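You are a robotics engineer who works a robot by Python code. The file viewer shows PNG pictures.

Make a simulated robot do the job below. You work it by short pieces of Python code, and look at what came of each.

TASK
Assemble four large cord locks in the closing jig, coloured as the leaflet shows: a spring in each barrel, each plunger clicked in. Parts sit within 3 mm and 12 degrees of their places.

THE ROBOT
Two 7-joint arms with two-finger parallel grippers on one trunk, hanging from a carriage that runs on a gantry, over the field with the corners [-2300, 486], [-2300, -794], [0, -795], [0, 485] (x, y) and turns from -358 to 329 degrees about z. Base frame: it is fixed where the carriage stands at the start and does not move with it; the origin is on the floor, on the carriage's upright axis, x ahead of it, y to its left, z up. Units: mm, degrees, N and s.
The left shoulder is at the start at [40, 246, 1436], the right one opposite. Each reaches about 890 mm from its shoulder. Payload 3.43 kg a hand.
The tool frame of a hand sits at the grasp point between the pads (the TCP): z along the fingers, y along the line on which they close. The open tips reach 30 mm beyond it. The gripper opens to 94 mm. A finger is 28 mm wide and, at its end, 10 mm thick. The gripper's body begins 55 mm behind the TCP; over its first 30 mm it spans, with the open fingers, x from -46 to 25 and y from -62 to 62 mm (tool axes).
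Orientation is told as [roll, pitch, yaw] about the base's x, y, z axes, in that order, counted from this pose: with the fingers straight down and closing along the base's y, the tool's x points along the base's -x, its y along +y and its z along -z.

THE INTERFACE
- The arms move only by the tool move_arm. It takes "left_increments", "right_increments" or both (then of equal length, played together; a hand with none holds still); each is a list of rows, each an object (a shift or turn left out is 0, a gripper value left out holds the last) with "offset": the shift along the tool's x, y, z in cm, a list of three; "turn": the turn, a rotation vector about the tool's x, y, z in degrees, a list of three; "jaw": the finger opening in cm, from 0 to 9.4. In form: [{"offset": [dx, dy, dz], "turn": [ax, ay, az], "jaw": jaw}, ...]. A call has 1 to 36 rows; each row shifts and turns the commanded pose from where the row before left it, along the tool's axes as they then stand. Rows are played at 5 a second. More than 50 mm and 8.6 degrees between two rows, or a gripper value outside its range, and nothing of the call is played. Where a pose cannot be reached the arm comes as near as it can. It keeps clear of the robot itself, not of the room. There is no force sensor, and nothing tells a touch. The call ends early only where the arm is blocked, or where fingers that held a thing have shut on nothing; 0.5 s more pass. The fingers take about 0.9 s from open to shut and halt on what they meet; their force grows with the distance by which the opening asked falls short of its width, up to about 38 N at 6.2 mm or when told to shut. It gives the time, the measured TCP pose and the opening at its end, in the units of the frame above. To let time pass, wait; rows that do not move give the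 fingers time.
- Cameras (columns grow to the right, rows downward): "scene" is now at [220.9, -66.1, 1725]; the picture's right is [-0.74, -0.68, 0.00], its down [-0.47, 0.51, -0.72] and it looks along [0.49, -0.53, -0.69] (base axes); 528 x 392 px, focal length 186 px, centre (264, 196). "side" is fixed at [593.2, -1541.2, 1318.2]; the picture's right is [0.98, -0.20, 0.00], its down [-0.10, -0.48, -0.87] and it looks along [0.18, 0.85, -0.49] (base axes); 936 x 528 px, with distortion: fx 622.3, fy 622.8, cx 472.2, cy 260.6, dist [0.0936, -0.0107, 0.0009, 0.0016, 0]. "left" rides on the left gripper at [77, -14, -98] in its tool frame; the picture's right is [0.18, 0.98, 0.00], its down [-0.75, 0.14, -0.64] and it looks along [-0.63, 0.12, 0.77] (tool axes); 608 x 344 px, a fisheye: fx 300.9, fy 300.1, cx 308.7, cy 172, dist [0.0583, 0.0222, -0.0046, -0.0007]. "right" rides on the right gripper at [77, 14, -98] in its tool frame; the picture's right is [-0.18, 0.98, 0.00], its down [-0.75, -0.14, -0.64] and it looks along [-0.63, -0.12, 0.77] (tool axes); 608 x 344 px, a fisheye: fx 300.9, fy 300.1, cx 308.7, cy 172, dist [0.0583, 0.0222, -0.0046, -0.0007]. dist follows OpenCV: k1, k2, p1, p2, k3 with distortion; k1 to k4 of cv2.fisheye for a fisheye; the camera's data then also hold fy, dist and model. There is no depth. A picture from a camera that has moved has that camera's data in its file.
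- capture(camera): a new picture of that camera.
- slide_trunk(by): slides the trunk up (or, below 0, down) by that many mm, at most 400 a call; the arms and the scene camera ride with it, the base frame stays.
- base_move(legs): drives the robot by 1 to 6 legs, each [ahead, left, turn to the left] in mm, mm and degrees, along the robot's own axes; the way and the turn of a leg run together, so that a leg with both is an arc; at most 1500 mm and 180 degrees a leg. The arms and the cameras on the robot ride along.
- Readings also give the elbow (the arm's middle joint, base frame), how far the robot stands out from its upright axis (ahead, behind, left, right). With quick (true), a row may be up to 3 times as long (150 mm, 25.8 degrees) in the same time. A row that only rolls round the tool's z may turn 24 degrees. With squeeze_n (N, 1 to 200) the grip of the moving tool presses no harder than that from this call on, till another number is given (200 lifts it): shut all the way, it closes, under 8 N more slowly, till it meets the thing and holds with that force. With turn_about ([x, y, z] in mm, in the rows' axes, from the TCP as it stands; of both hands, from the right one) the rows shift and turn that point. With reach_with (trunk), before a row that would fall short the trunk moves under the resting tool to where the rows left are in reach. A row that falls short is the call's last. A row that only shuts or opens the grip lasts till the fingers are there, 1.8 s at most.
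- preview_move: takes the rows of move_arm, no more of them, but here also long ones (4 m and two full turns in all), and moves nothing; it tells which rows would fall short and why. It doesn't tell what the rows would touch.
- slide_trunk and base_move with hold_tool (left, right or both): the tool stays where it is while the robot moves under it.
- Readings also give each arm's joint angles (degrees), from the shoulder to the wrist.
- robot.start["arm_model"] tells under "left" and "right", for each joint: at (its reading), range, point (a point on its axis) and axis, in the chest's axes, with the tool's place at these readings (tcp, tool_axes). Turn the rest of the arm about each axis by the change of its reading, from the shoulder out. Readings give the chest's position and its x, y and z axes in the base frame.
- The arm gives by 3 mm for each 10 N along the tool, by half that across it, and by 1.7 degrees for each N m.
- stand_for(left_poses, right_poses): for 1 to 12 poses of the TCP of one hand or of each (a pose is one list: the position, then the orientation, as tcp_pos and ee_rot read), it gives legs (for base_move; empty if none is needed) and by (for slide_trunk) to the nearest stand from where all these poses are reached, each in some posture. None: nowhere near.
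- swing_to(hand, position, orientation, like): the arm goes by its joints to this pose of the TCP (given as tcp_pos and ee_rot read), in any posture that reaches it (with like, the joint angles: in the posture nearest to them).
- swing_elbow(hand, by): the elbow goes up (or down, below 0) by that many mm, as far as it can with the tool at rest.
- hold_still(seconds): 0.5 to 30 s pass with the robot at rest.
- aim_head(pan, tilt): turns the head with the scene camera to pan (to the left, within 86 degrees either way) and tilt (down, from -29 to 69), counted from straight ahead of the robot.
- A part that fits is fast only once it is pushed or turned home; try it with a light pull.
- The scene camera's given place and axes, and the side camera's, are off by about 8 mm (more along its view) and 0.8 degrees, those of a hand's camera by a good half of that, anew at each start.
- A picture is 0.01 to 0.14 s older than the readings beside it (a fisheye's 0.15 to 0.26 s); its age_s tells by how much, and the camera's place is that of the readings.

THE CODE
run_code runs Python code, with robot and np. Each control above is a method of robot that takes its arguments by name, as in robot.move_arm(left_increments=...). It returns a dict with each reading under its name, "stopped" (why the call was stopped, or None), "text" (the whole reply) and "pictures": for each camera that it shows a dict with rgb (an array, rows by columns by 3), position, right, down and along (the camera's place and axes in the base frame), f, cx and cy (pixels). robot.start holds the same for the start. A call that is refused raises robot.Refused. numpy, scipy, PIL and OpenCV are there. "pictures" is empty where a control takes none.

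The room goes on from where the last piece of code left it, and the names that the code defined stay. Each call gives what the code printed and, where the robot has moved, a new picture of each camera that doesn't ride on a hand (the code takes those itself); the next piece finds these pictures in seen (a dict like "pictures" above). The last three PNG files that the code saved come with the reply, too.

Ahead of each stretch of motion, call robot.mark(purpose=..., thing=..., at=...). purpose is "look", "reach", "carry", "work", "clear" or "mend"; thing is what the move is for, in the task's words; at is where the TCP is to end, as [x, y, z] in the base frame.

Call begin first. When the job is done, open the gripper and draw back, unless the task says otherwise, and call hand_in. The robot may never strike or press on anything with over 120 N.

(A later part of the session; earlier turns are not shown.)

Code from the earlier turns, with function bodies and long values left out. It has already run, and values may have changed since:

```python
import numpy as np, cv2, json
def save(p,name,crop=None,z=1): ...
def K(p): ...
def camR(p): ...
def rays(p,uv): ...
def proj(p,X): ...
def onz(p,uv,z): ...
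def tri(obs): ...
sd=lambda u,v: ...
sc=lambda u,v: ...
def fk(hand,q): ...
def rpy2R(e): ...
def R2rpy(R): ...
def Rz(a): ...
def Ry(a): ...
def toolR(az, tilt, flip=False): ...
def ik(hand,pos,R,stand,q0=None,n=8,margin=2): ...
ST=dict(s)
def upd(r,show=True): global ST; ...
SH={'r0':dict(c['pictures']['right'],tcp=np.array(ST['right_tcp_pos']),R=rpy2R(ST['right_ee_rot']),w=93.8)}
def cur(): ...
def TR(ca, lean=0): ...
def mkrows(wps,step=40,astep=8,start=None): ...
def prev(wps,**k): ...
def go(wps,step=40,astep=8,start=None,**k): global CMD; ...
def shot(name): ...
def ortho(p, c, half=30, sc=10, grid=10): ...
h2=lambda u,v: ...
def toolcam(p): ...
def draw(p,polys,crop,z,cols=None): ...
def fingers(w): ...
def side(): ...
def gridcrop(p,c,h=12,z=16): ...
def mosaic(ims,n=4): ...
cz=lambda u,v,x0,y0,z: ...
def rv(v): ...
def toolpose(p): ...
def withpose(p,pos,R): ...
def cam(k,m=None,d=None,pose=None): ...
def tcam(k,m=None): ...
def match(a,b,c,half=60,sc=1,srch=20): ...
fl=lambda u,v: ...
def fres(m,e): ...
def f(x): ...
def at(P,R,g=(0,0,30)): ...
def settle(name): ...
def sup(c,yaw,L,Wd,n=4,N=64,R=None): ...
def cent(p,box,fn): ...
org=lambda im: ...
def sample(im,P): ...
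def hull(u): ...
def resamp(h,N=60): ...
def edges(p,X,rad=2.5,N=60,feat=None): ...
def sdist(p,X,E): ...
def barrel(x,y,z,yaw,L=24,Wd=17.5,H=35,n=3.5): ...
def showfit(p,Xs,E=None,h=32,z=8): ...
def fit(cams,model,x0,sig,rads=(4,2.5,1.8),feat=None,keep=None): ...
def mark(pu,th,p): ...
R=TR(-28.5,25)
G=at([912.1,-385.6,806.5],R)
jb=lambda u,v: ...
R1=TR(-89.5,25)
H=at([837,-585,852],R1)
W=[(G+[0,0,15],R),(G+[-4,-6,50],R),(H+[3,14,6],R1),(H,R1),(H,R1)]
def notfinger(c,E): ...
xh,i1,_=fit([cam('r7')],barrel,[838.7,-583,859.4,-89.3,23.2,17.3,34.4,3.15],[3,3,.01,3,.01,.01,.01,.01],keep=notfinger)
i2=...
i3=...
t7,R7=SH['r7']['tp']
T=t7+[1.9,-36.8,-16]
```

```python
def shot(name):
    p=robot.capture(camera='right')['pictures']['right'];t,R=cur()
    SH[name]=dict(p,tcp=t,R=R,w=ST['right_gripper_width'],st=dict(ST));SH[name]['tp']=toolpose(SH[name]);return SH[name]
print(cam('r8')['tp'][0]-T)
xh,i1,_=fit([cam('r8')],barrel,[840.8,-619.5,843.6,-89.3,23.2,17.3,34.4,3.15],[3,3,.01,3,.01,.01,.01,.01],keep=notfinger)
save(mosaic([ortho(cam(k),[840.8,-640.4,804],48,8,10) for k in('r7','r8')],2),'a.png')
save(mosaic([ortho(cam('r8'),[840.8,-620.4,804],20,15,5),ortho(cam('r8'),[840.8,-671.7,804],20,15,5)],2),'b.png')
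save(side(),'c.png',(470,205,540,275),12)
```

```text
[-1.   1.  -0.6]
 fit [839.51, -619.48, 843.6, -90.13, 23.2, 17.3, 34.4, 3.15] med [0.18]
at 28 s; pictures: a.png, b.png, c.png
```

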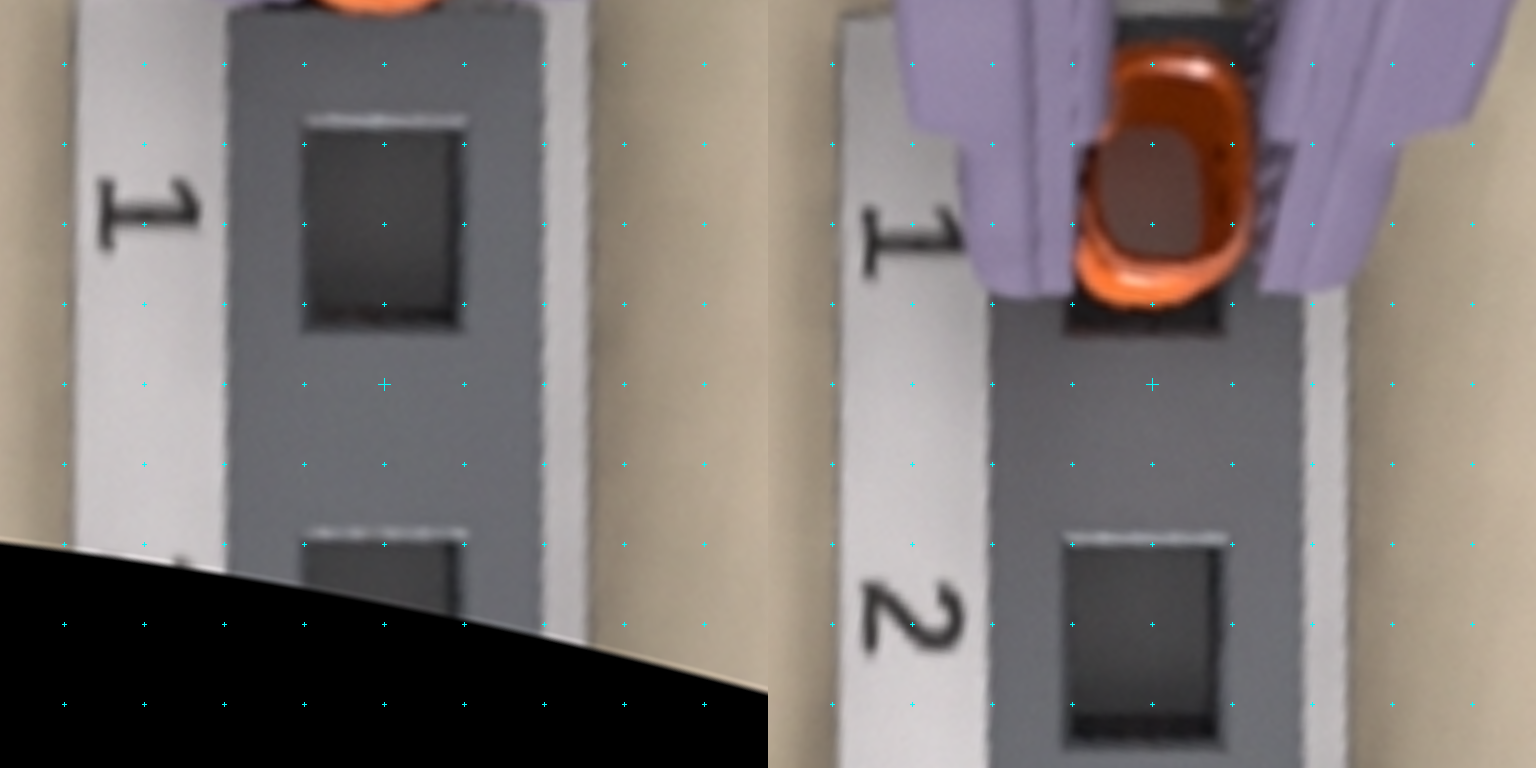

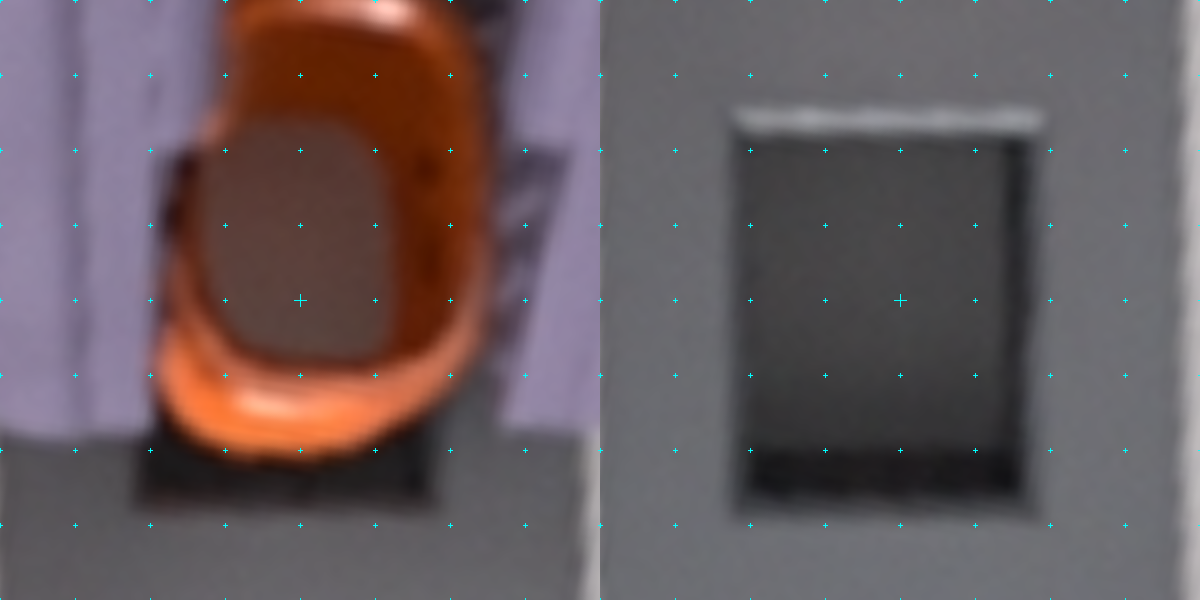

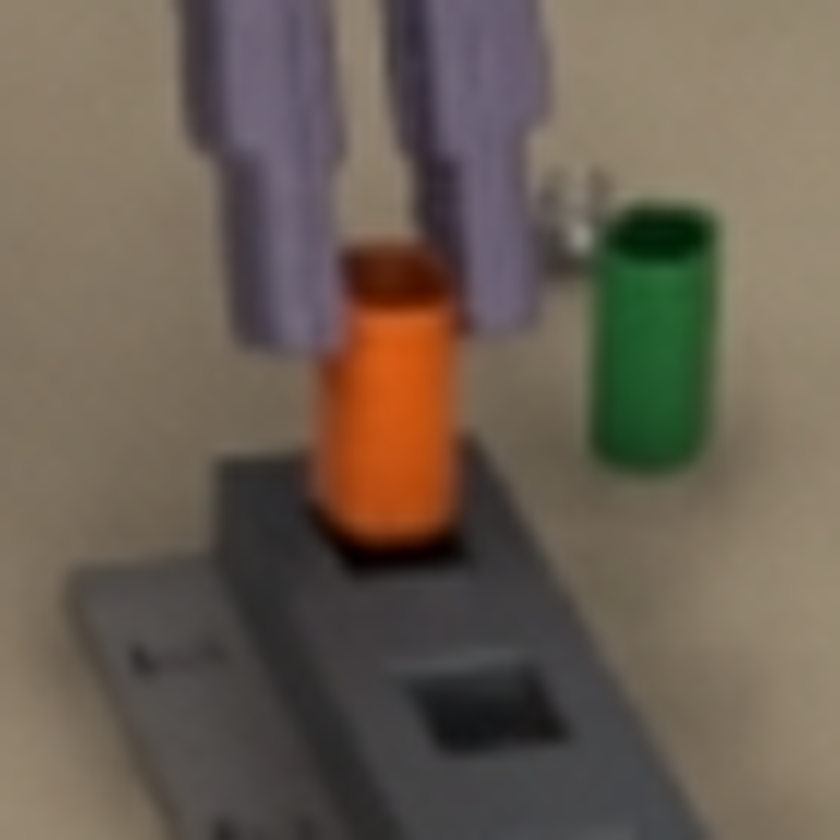

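```python
t8,R8=SH['r8']['tp']
T=t8+[.4,-1.2,-22.5]
mark('carry','orange barrel',T)
r=go([(T+[0,0,21.5],R8),(T+[0,0,15],R8,None,3),(T+[0,0,3],R8,None,5),(T,R8),(T,R8)],start=(t8,R8))
save(settle('r9'),'a.png',z=2);print(SH['r9']['tp'][0]-T)
save(mosaic([ortho(cam('r9'),[840.8,-620.4,821.5],20,15,5),ortho(cam('r9'),[840.8,-671.7,804],20,15,5)],2),'b.png')
save(side(),'c.png',(470,205,540,275),12)
```

```text
{'t': 29.4, 'stopped': None, 'right_tcp_pos': [840.5, -608.3, 845.2], 'right_ee_rot': [0.3, 25.4, 90.6], 'right_gripper_width': 17.3, 'right_joint angles': [-42.9, 128.1, -30.3, 57.9, -60.6, 51.8, 57.7], 'right_elbow': [550.4, -579.4, 1159.8], 'chest position': [-4.6, -645.0, 1037.0]}
 rows 9 err [ 0.8 -0.7  5.5] [-0.58, 0.16, -0.28]
[ 1.4 -0.2  4.9]
at 29 s; pictures: scene, side, a.png, b.png, c.png
```

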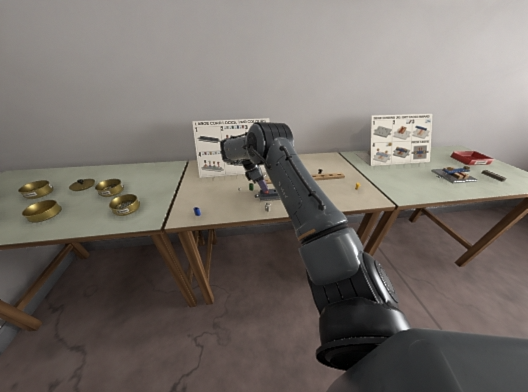

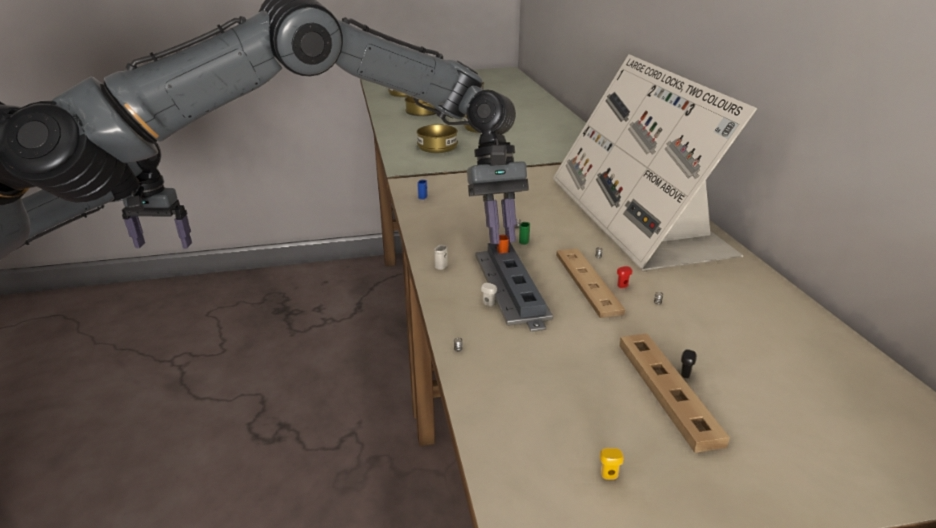

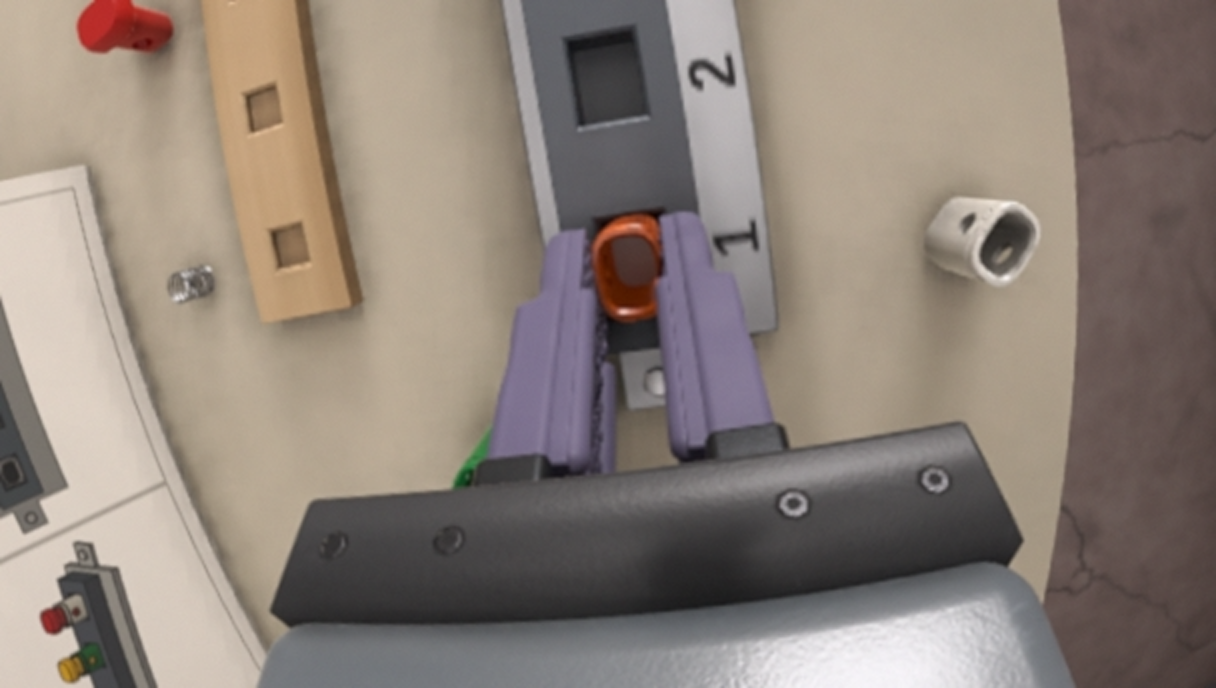

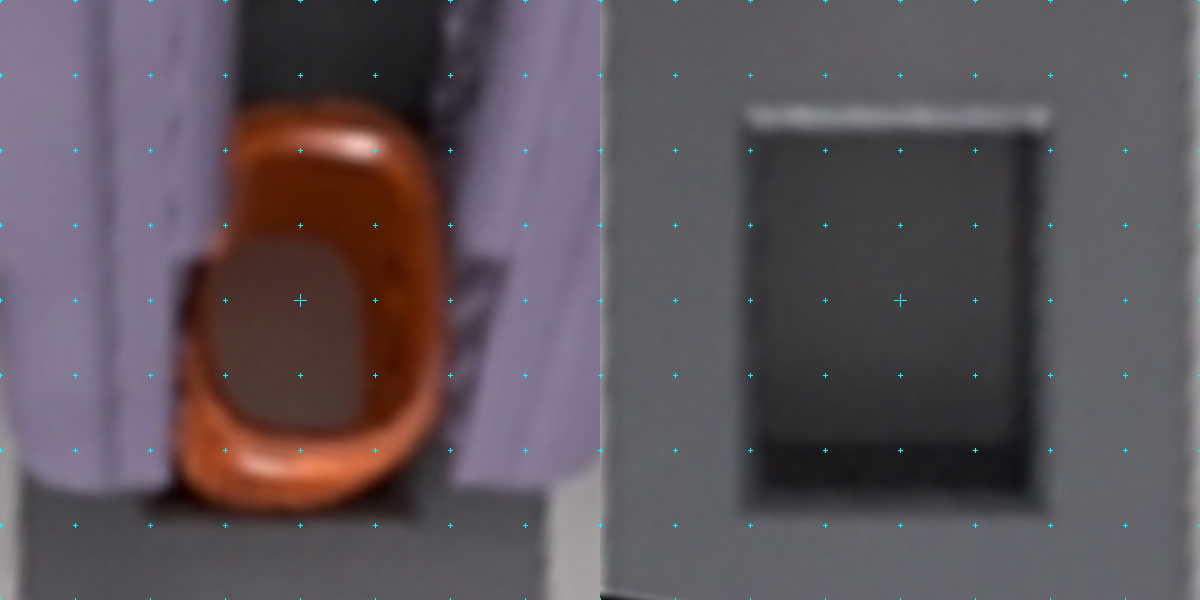

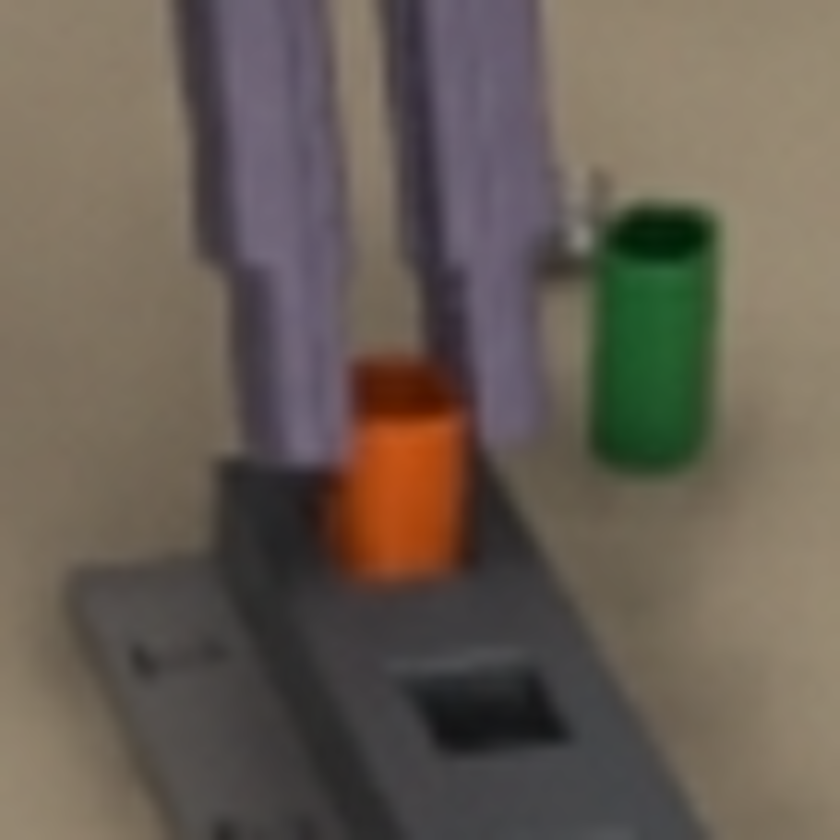

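```python
Rb=TR(-119);Hb=at([745,-310.4,836],Rb)
T9,R9=CMD
mark('clear','orange barrel',T9+[0,0,4])
r=go([(T9+[0,0,4],R9),(T9+[0,0,4],R9,38)],start=CMD)
W=[(T9+[0,0,20],R9),(T9+[-3,8,52],R9),(Hb+[4,-12,8],Rb),(Hb,Rb),(Hb,Rb)]
pr=prev(W+[(Hb-[0,0,35],Rb)],start=CMD)
if 'every row' in pr['text']:
    mark('reach','blue barrel',Hb)
    r=go(W,start=CMD)
    save(settle('b0'),'a.png',z=2)
    xb,i1,_=fit([cam('b0')],barrel,[745,-310.4,814.5,61,23.2,17.3,34.4,3.15],[5,5,.01,10,1,1,2,.01],keep=notfinger)
    save(mosaic(i1,1),'b.png')
save(side(),'c.png',(470,205,540,275),12)
```

```text
{'t': 30.6, 'stopped': None, 'right_tcp_pos': [842.4, -606.6, 844.1], 'right_ee_rot': [0.2, 24.9, 90.5], 'right_gripper_width': 38.4, 'right_joint angles': [-42.7, 127.9, -30.2, 57.8, -60.4, 51.7, 57.8], 'right_elbow': [549.9, -578.2, 1159.4], 'chest position': [-4.4, -645.7, 1037.5]}
 rows 2 err [2.7 1.  0.4] [-0.08, 0.07, -0.34]
13 every row is in reach
{'t': 33.3, 'stopped': None, 'right_tcp_pos': [750.1, -310.1, 868.2], 'right_ee_rot': [0.1, -0.2, 61.0], 'right_gripper_width': 38.4, 'right_joint angles': [-50.1, 133.9, 10.7, 54.3, -64.2, 48.7, 106.2], 'right_elbow': [523.3, -524.5, 1164.2], 'chest position': [-4.3, -645.5, 1037.5]}
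 rows 12 err [5.1 0.3 2.2] [0.22, -0.01, 0.0]
 fit [747.78, -310.04, 814.5, 60.9, 23.36, 17.3, 34.78, 3.15] med [0.18]
at 33 s; pictures: scene, side, a.png, b.png, c.png
```

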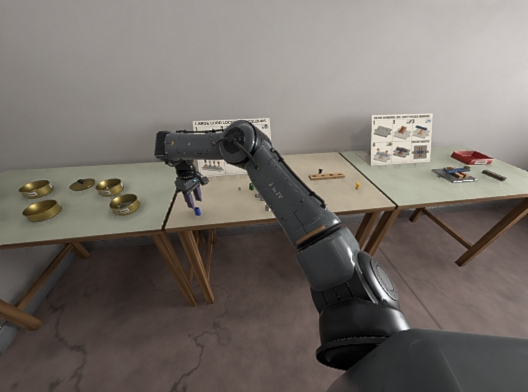

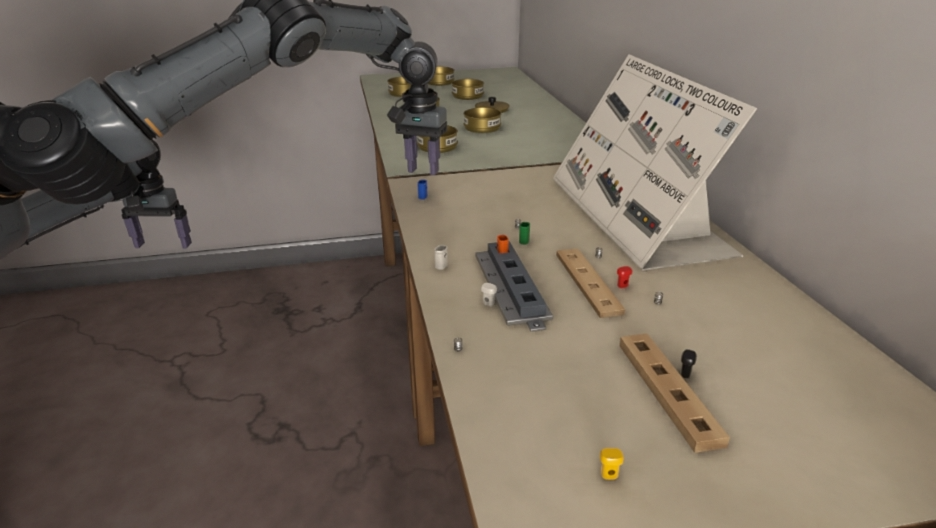

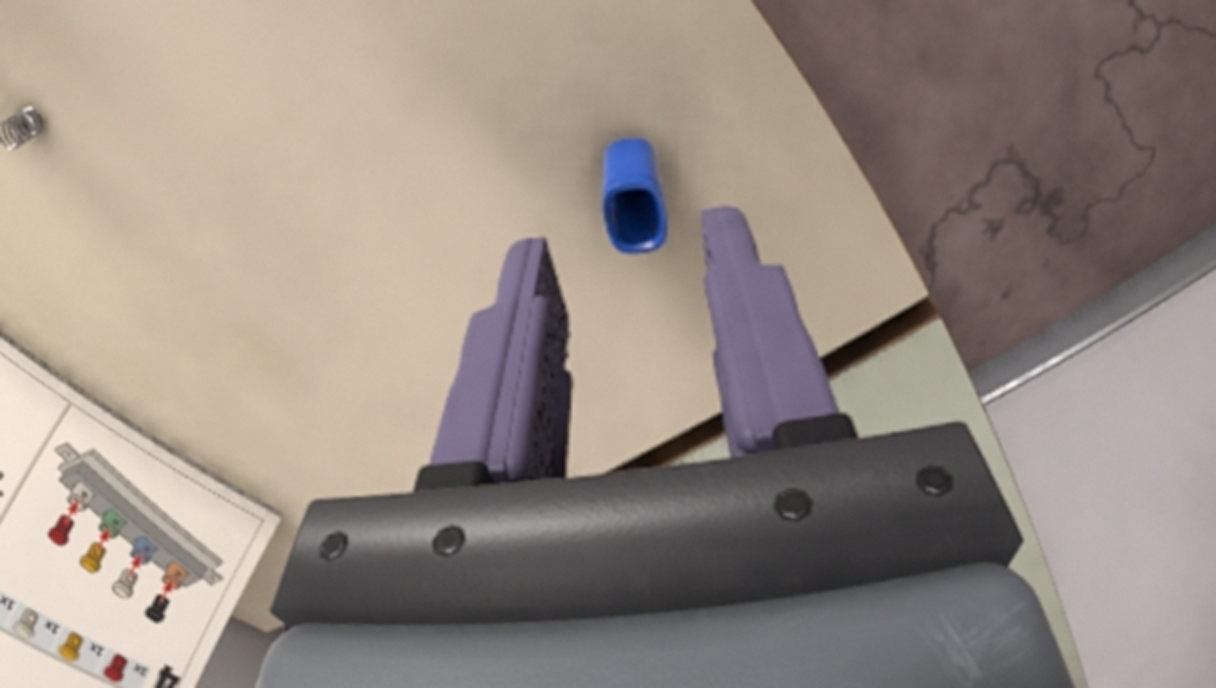

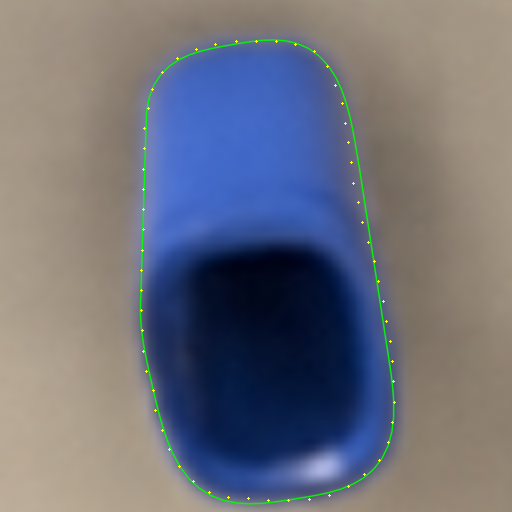

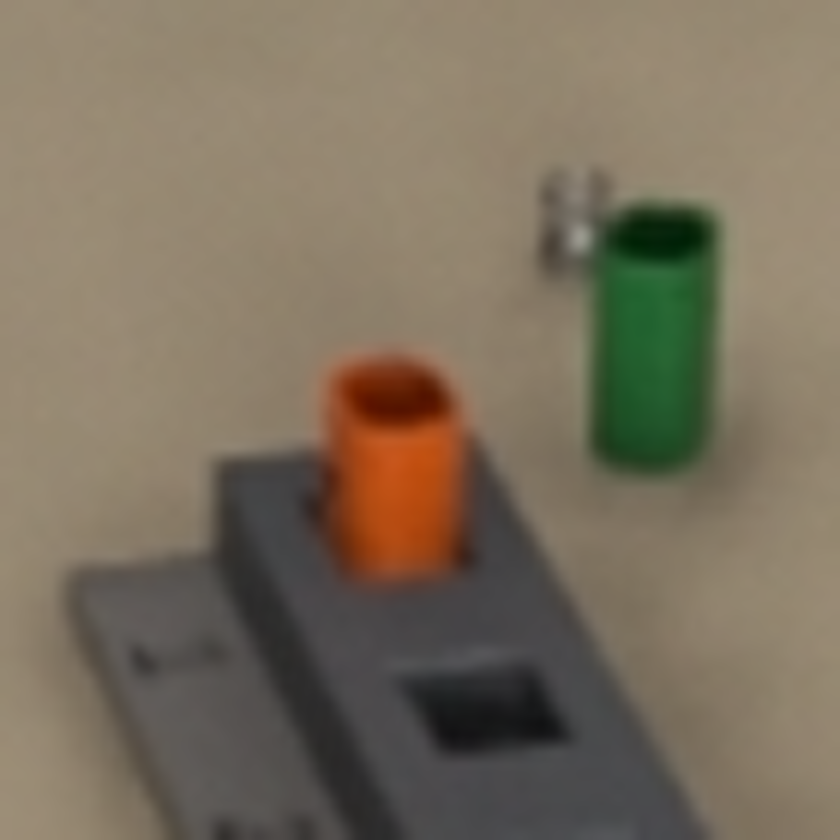

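```python
def pick(k,thing,P,R,sq=20,name=None):
    G=at(P,R);mark('reach',thing,G);t,_=SH[k]['tp'];h=t[2]-G[2]
    go([(G+[0,0,h*.55],R),(G+[0,0,4],R),(G,R),(G,R,0)],start=SH[k]['tp'],squeeze_n=sq)
    settle(name or k+'g');return G
Rb=TR(-119.1);G=pick('b0','blue barrel',[xb[0],xb[1],800],Rb)
if 15<ST['right_gripper_width']<19.5:
    R1=TR(-90);H=at([840.8,-672.4,830],R1);t,_=SH['b0g']['tp']
    mark('carry','blue barrel',H)
    go([(t+[0,0,15],Rb),(t+[3,-12,50],Rb),(H+[-4,14,32],R1),(H+[0,0,22],R1),(H+[0,0,5],R1),(H,R1),(H,R1)],start=SH['b0g']['tp'])
    save(settle('b1'),'a.png',z=2);t1=SH['b1']['tp'][0];zt=814.5+t1[2]-t[2];print(t,t1,zt)
    xh,i1,_=fit([cam('b1')],barrel,[t1[0],t1[1],zt,-90,23.3,17.3,34.6,3.15],[3,3,.01,3,.01,.01,.01,.01],keep=notfinger)
    save(mosaic([ortho(cam('b1'),[840.8,-672.4,803],20,15,5),ortho(cam('b1'),[840.8,-672.4,zt-34.6],20,15,5),cv2.resize(i1[0],(600,600))],3),'b.png')
save(side(),'c.png',(475,215,545,285),12)
```

```text
{'t': 35.8, 'stopped': None, 'right_tcp_pos': [744.0, -310.1, 828.7], 'right_ee_rot': [0.0, 0.0, 61.0], 'right_gripper_width': 17.4, 'right_joint angles': [-53.0, 131.3, 13.7, 57.1, -61.2, 44.2, 109.3], 'right_elbow': [531.9, -525.8, 1150.0], 'chest position': [-4.5, -645.5, 1037.5]}
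 rows 4 err [-3.8 -0.1 -1.3] [0.0, 0.0, 0.1]
{'t': 39.0, 'stopped': None, 'right_tcp_pos': [843.7, -671.7, 861.7], 'right_ee_rot': [0.0, 0.3, 89.7], 'right_gripper_width': 17.4, 'right_joint angles': [7.2, 117.3, -49.9, 61.0, -66.0, 43.2, 43.2], 'right_elbow': [549.0, -731.4, 1171.8], 'chest position': [-4.3, -645.6, 1037.6]}
 rows 15 err [2.9 0.7 1.7] [-0.3, 0.0, -0.3]
[ 744.2 -310.5  828.4] [ 843.4 -671.1  861.7] 847.8843010409388
 fit [843.58, -671.52, 847.88, -90.42, 23.3, 17.3, 34.6, 3.15] med [0.21]
at 39 s; pictures: scene, side, a.png, b.png, c.png
```

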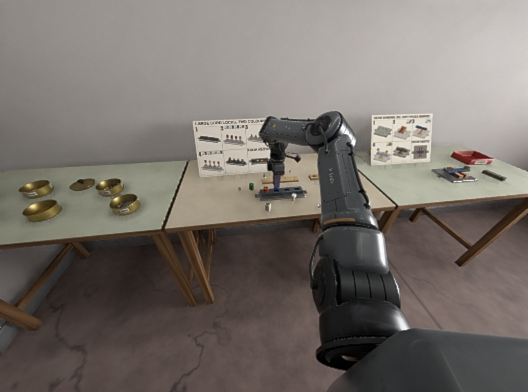

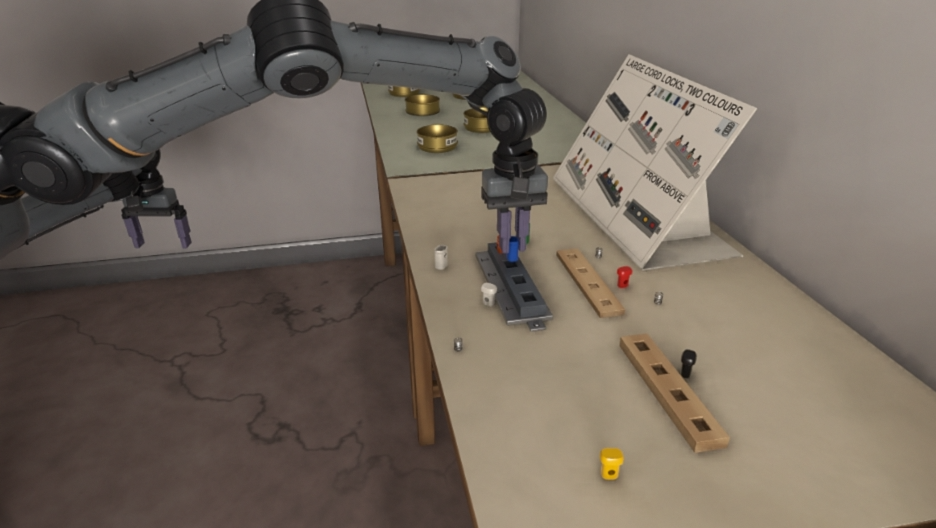

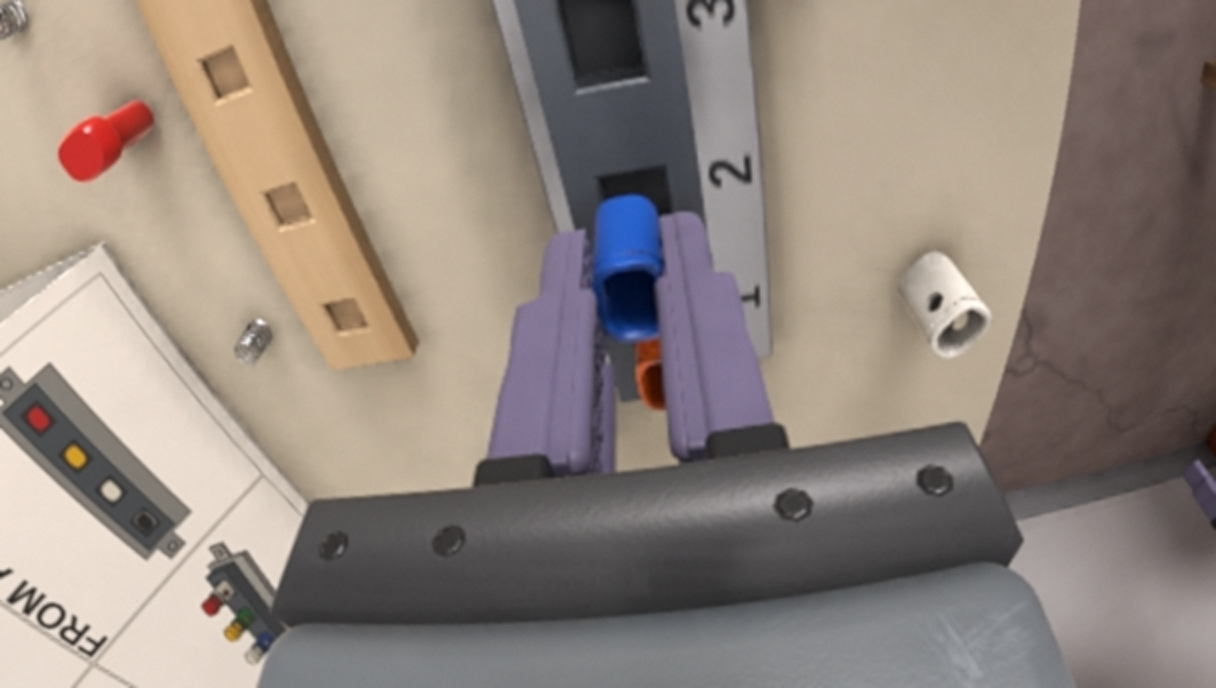

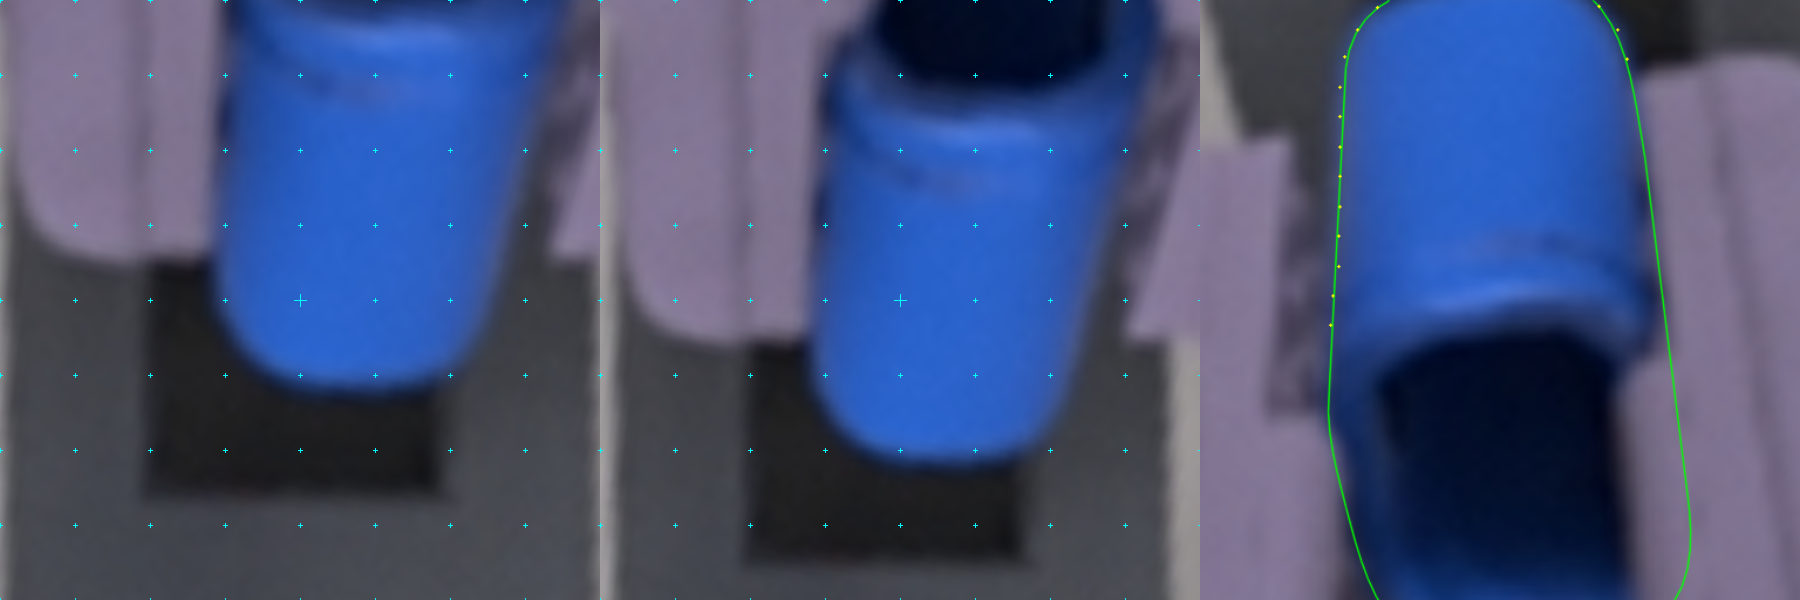

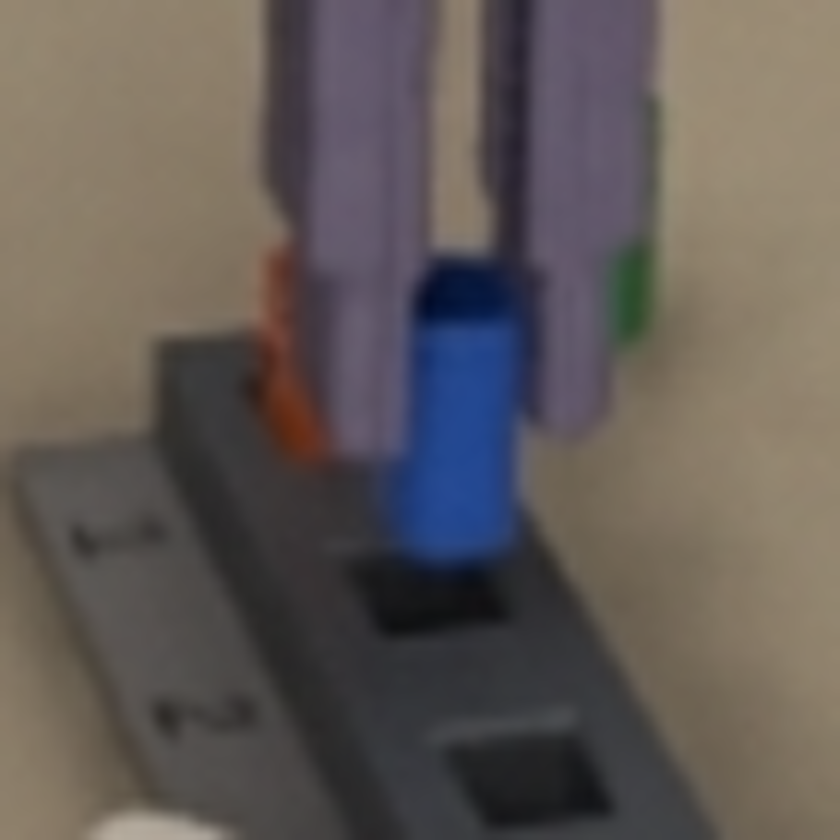

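```python
def seat(k,thing,dx,dy,dz,gap,R=None):
    t,R_=SH[k]['tp'];R=R_ if R is None else R;T=t+[dx,dy,-dz];mark('carry',thing,T)
    return go([(T+[0,0,dz-max(gap-5,1)],R),(T+[0,0,dz-gap-3],R,None,3),(T+[0,0,2],R,None,5),(T,R),(T,R)],start=(t,R_))
r=seat('b1','blue barrel',-3.1,-1.0,24,10)
save(settle('b2'),'a.png',z=2);print(SH['b2']['tp'][0])
save(mosaic([ortho(cam('b2'),[840.8,-672.4,803],20,15,5),ortho(cam('b1'),[840.8,-724,803],20,15,5)],2),'b.png')
save(side(),'c.png',(475,215,545,285),12)
for k in('b0','b0g','b1','b2'):
    st=SH[k]['st'];A=np.array(st['chest axes']).T;print(k,SH[k]['tcp'],2*SH[k]['tp'][0]-SH[k]['tcp'],A@fk('right',st['right_joint angles'])[0]+st['chest position'])
```

```text
{'t': 40.6, 'stopped': None, 'right_tcp_pos': [839.8, -673.3, 840.3], 'right_ee_rot': [-0.4, 0.1, 89.8], 'right_gripper_width': 17.4, 'right_joint angles': [12.7, 116.0, -53.5, 64.2, -64.5, 39.1, 45.0], 'right_elbow': [546.7, -747.0, 1163.9], 'chest position': [-3.6, -645.3, 1036.6]}
 rows 8 err [-0.5 -1.2  2.6] [0.13, -0.42, 0.12]
[ 839.8 -672.6  840. ]
b0 [ 750.1 -310.1  868.2] [ 749.7 -309.9  867.7] [ 749.3 -310.   869.1]
b0g [ 744.  -310.1  828.7] [ 744.4 -310.8  828. ] [ 744.7 -310.4  829. ]
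b1 [ 843.7 -671.7  861.7] [ 843.2 -670.5  861.8] [ 843.4 -671.8  863.2]
b2 [ 839.8 -673.3  840.3] [ 839.9 -672.   839.7] [ 839.1 -673.9  840.2]
at 41 s; pictures: scene, side, a.png, b.png, c.png
```

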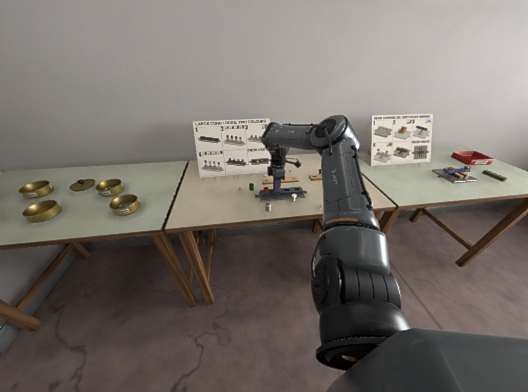

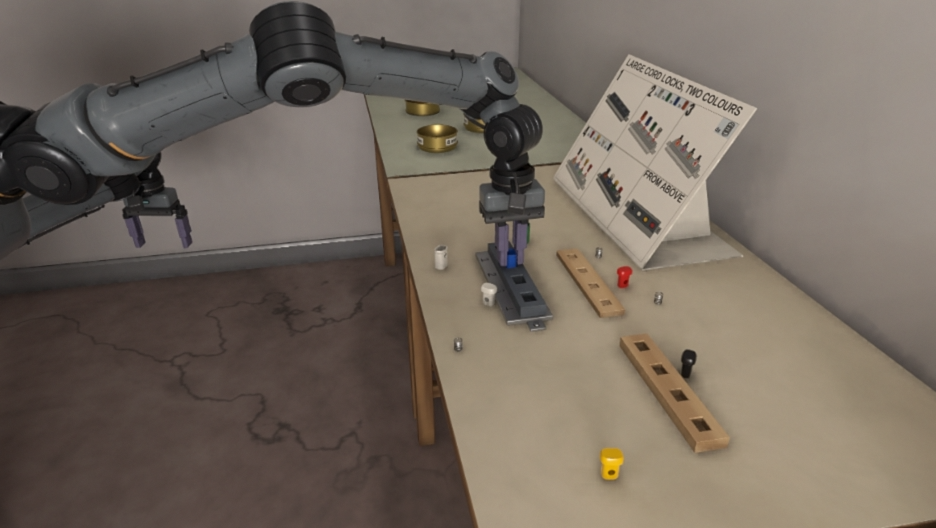

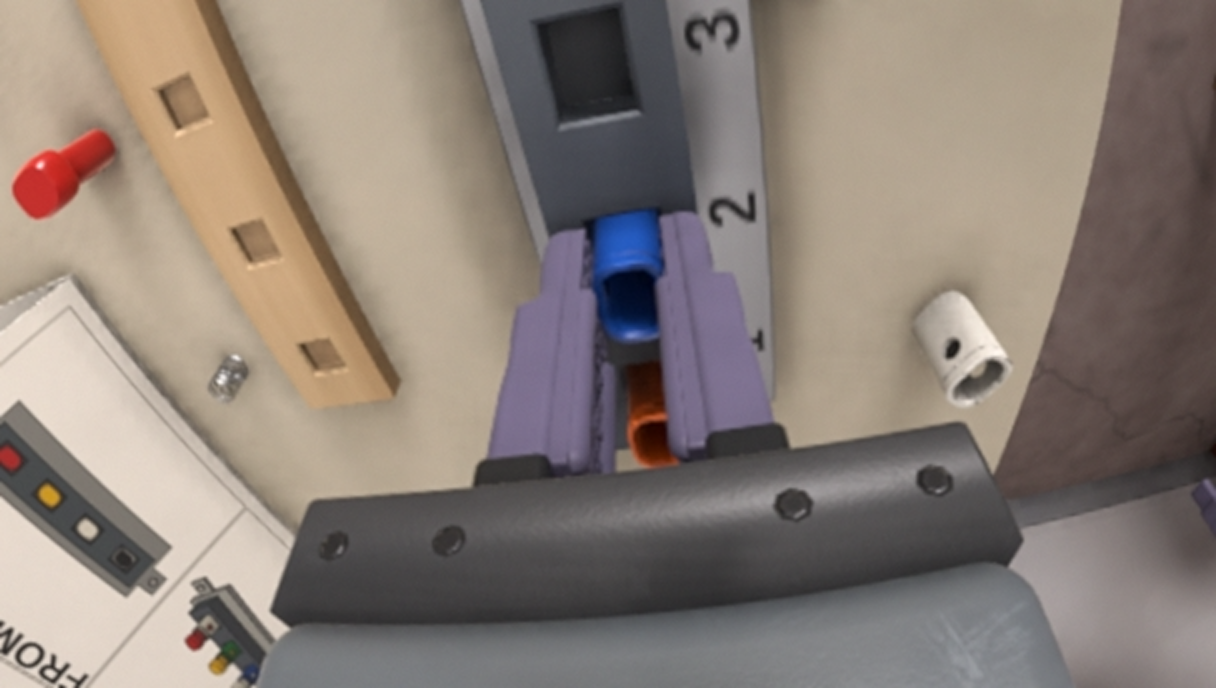

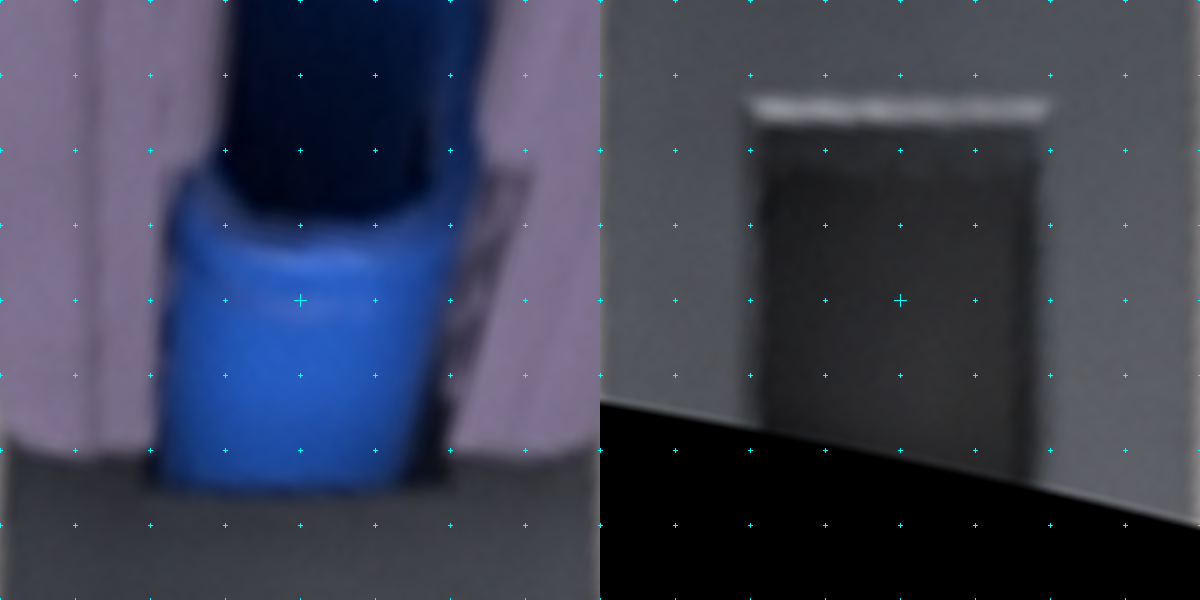

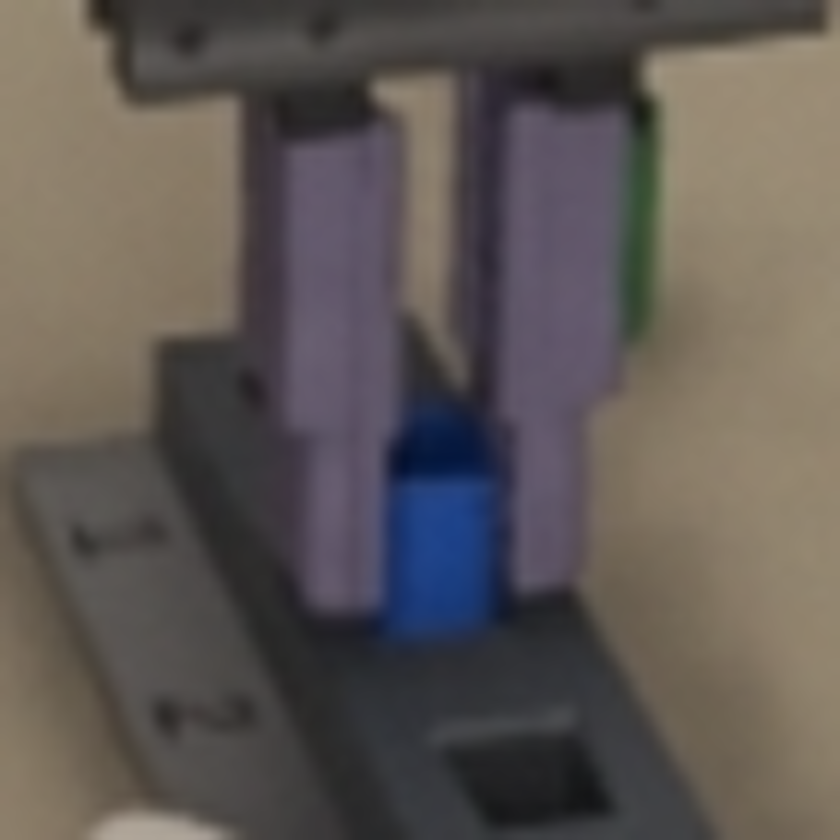

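```python
def release(k,thing,up,jaw=38):
    T,R=CMD;mark('clear',thing,T+[0,0,up])
    go([(T+[0,0,up],R,jaw),(T+[0,0,up],R,jaw)] if up else [(T,R,jaw)],start=CMD);settle(k);return SH[k]['tp']
def hover(k,thing,P,R,lift=42,jaw=None,name=None,up=8):
    t,R_=SH[k]['tp'];H=at(P,R);d=(H-t)*[1,1,0];d/=np.linalg.norm(d)
    W=[(t+[0,0,16],R_),(t+[0,0,lift]+3*d,R_),(H-12*d+[0,0,up],R,jaw),(H,R),(H,R)]
    pr=prev(W+[(H-[0,0,35],R)],start=(t,R_))
    if 'every row' not in pr['text']: raise RuntimeError('out of reach')
    mark('reach',thing,H);go(W,start=(t,R_));return settle(name)
release('b3','blue barrel',0)
save(hover('b3','green barrel',[901,-556,838],TR(-123),name='g0'),'a.png',z=2)
xg,i1,_=fit([cam('g0')],barrel,[901,-556,814.5,57,23.3,17.3,34.6,3.15],[5,5,.01,10,1,1,2,.01],rads=(7,4,2.5,1.8),keep=notfinger)
save(mosaic(i1,1),'b.png')
```

```text
{'t': 41.6, 'stopped': None, 'right_tcp_pos': [837.2, -673.8, 837.7], 'right_ee_rot': [0.1, 0.0, 89.8], 'right_gripper_width': 38.2, 'right_joint angles': [12.7, 115.9, -53.6, 64.1, -64.6, 39.5, 44.8], 'right_elbow': [546.7, -747.0, 1163.9], 'chest position': [-4.6, -645.2, 1036.8]}
 rows 1 err [-3.1 -1.7 -0. ] [0.23, 0.08, 0.12]
10 every row is in reach
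{'t': 43.8, 'stopped': None, 'right_tcp_pos': [899.5, -556.1, 867.7], 'right_ee_rot': [-0.1, 0.2, 57.0], 'right_gripper_width': 38.2, 'right_joint angles': [-51.2, 119.7, -19.3, 30.9, -52.2, 70.7, 87.9], 'right_elbow': [566.2, -593.2, 1112.2], 'chest position': [-3.8, -645.8, 1035.6]}
 rows 9 err [-1.5 -0.1 -0.3] [-0.22, 0.03, 0.0]
 fit [901.18, -556.69, 814.5, 59.35, 23.06, 17.07, 34.93, 3.15] med [0.19]
at 44 s; pictures: scene, side, a.png, b.png
```

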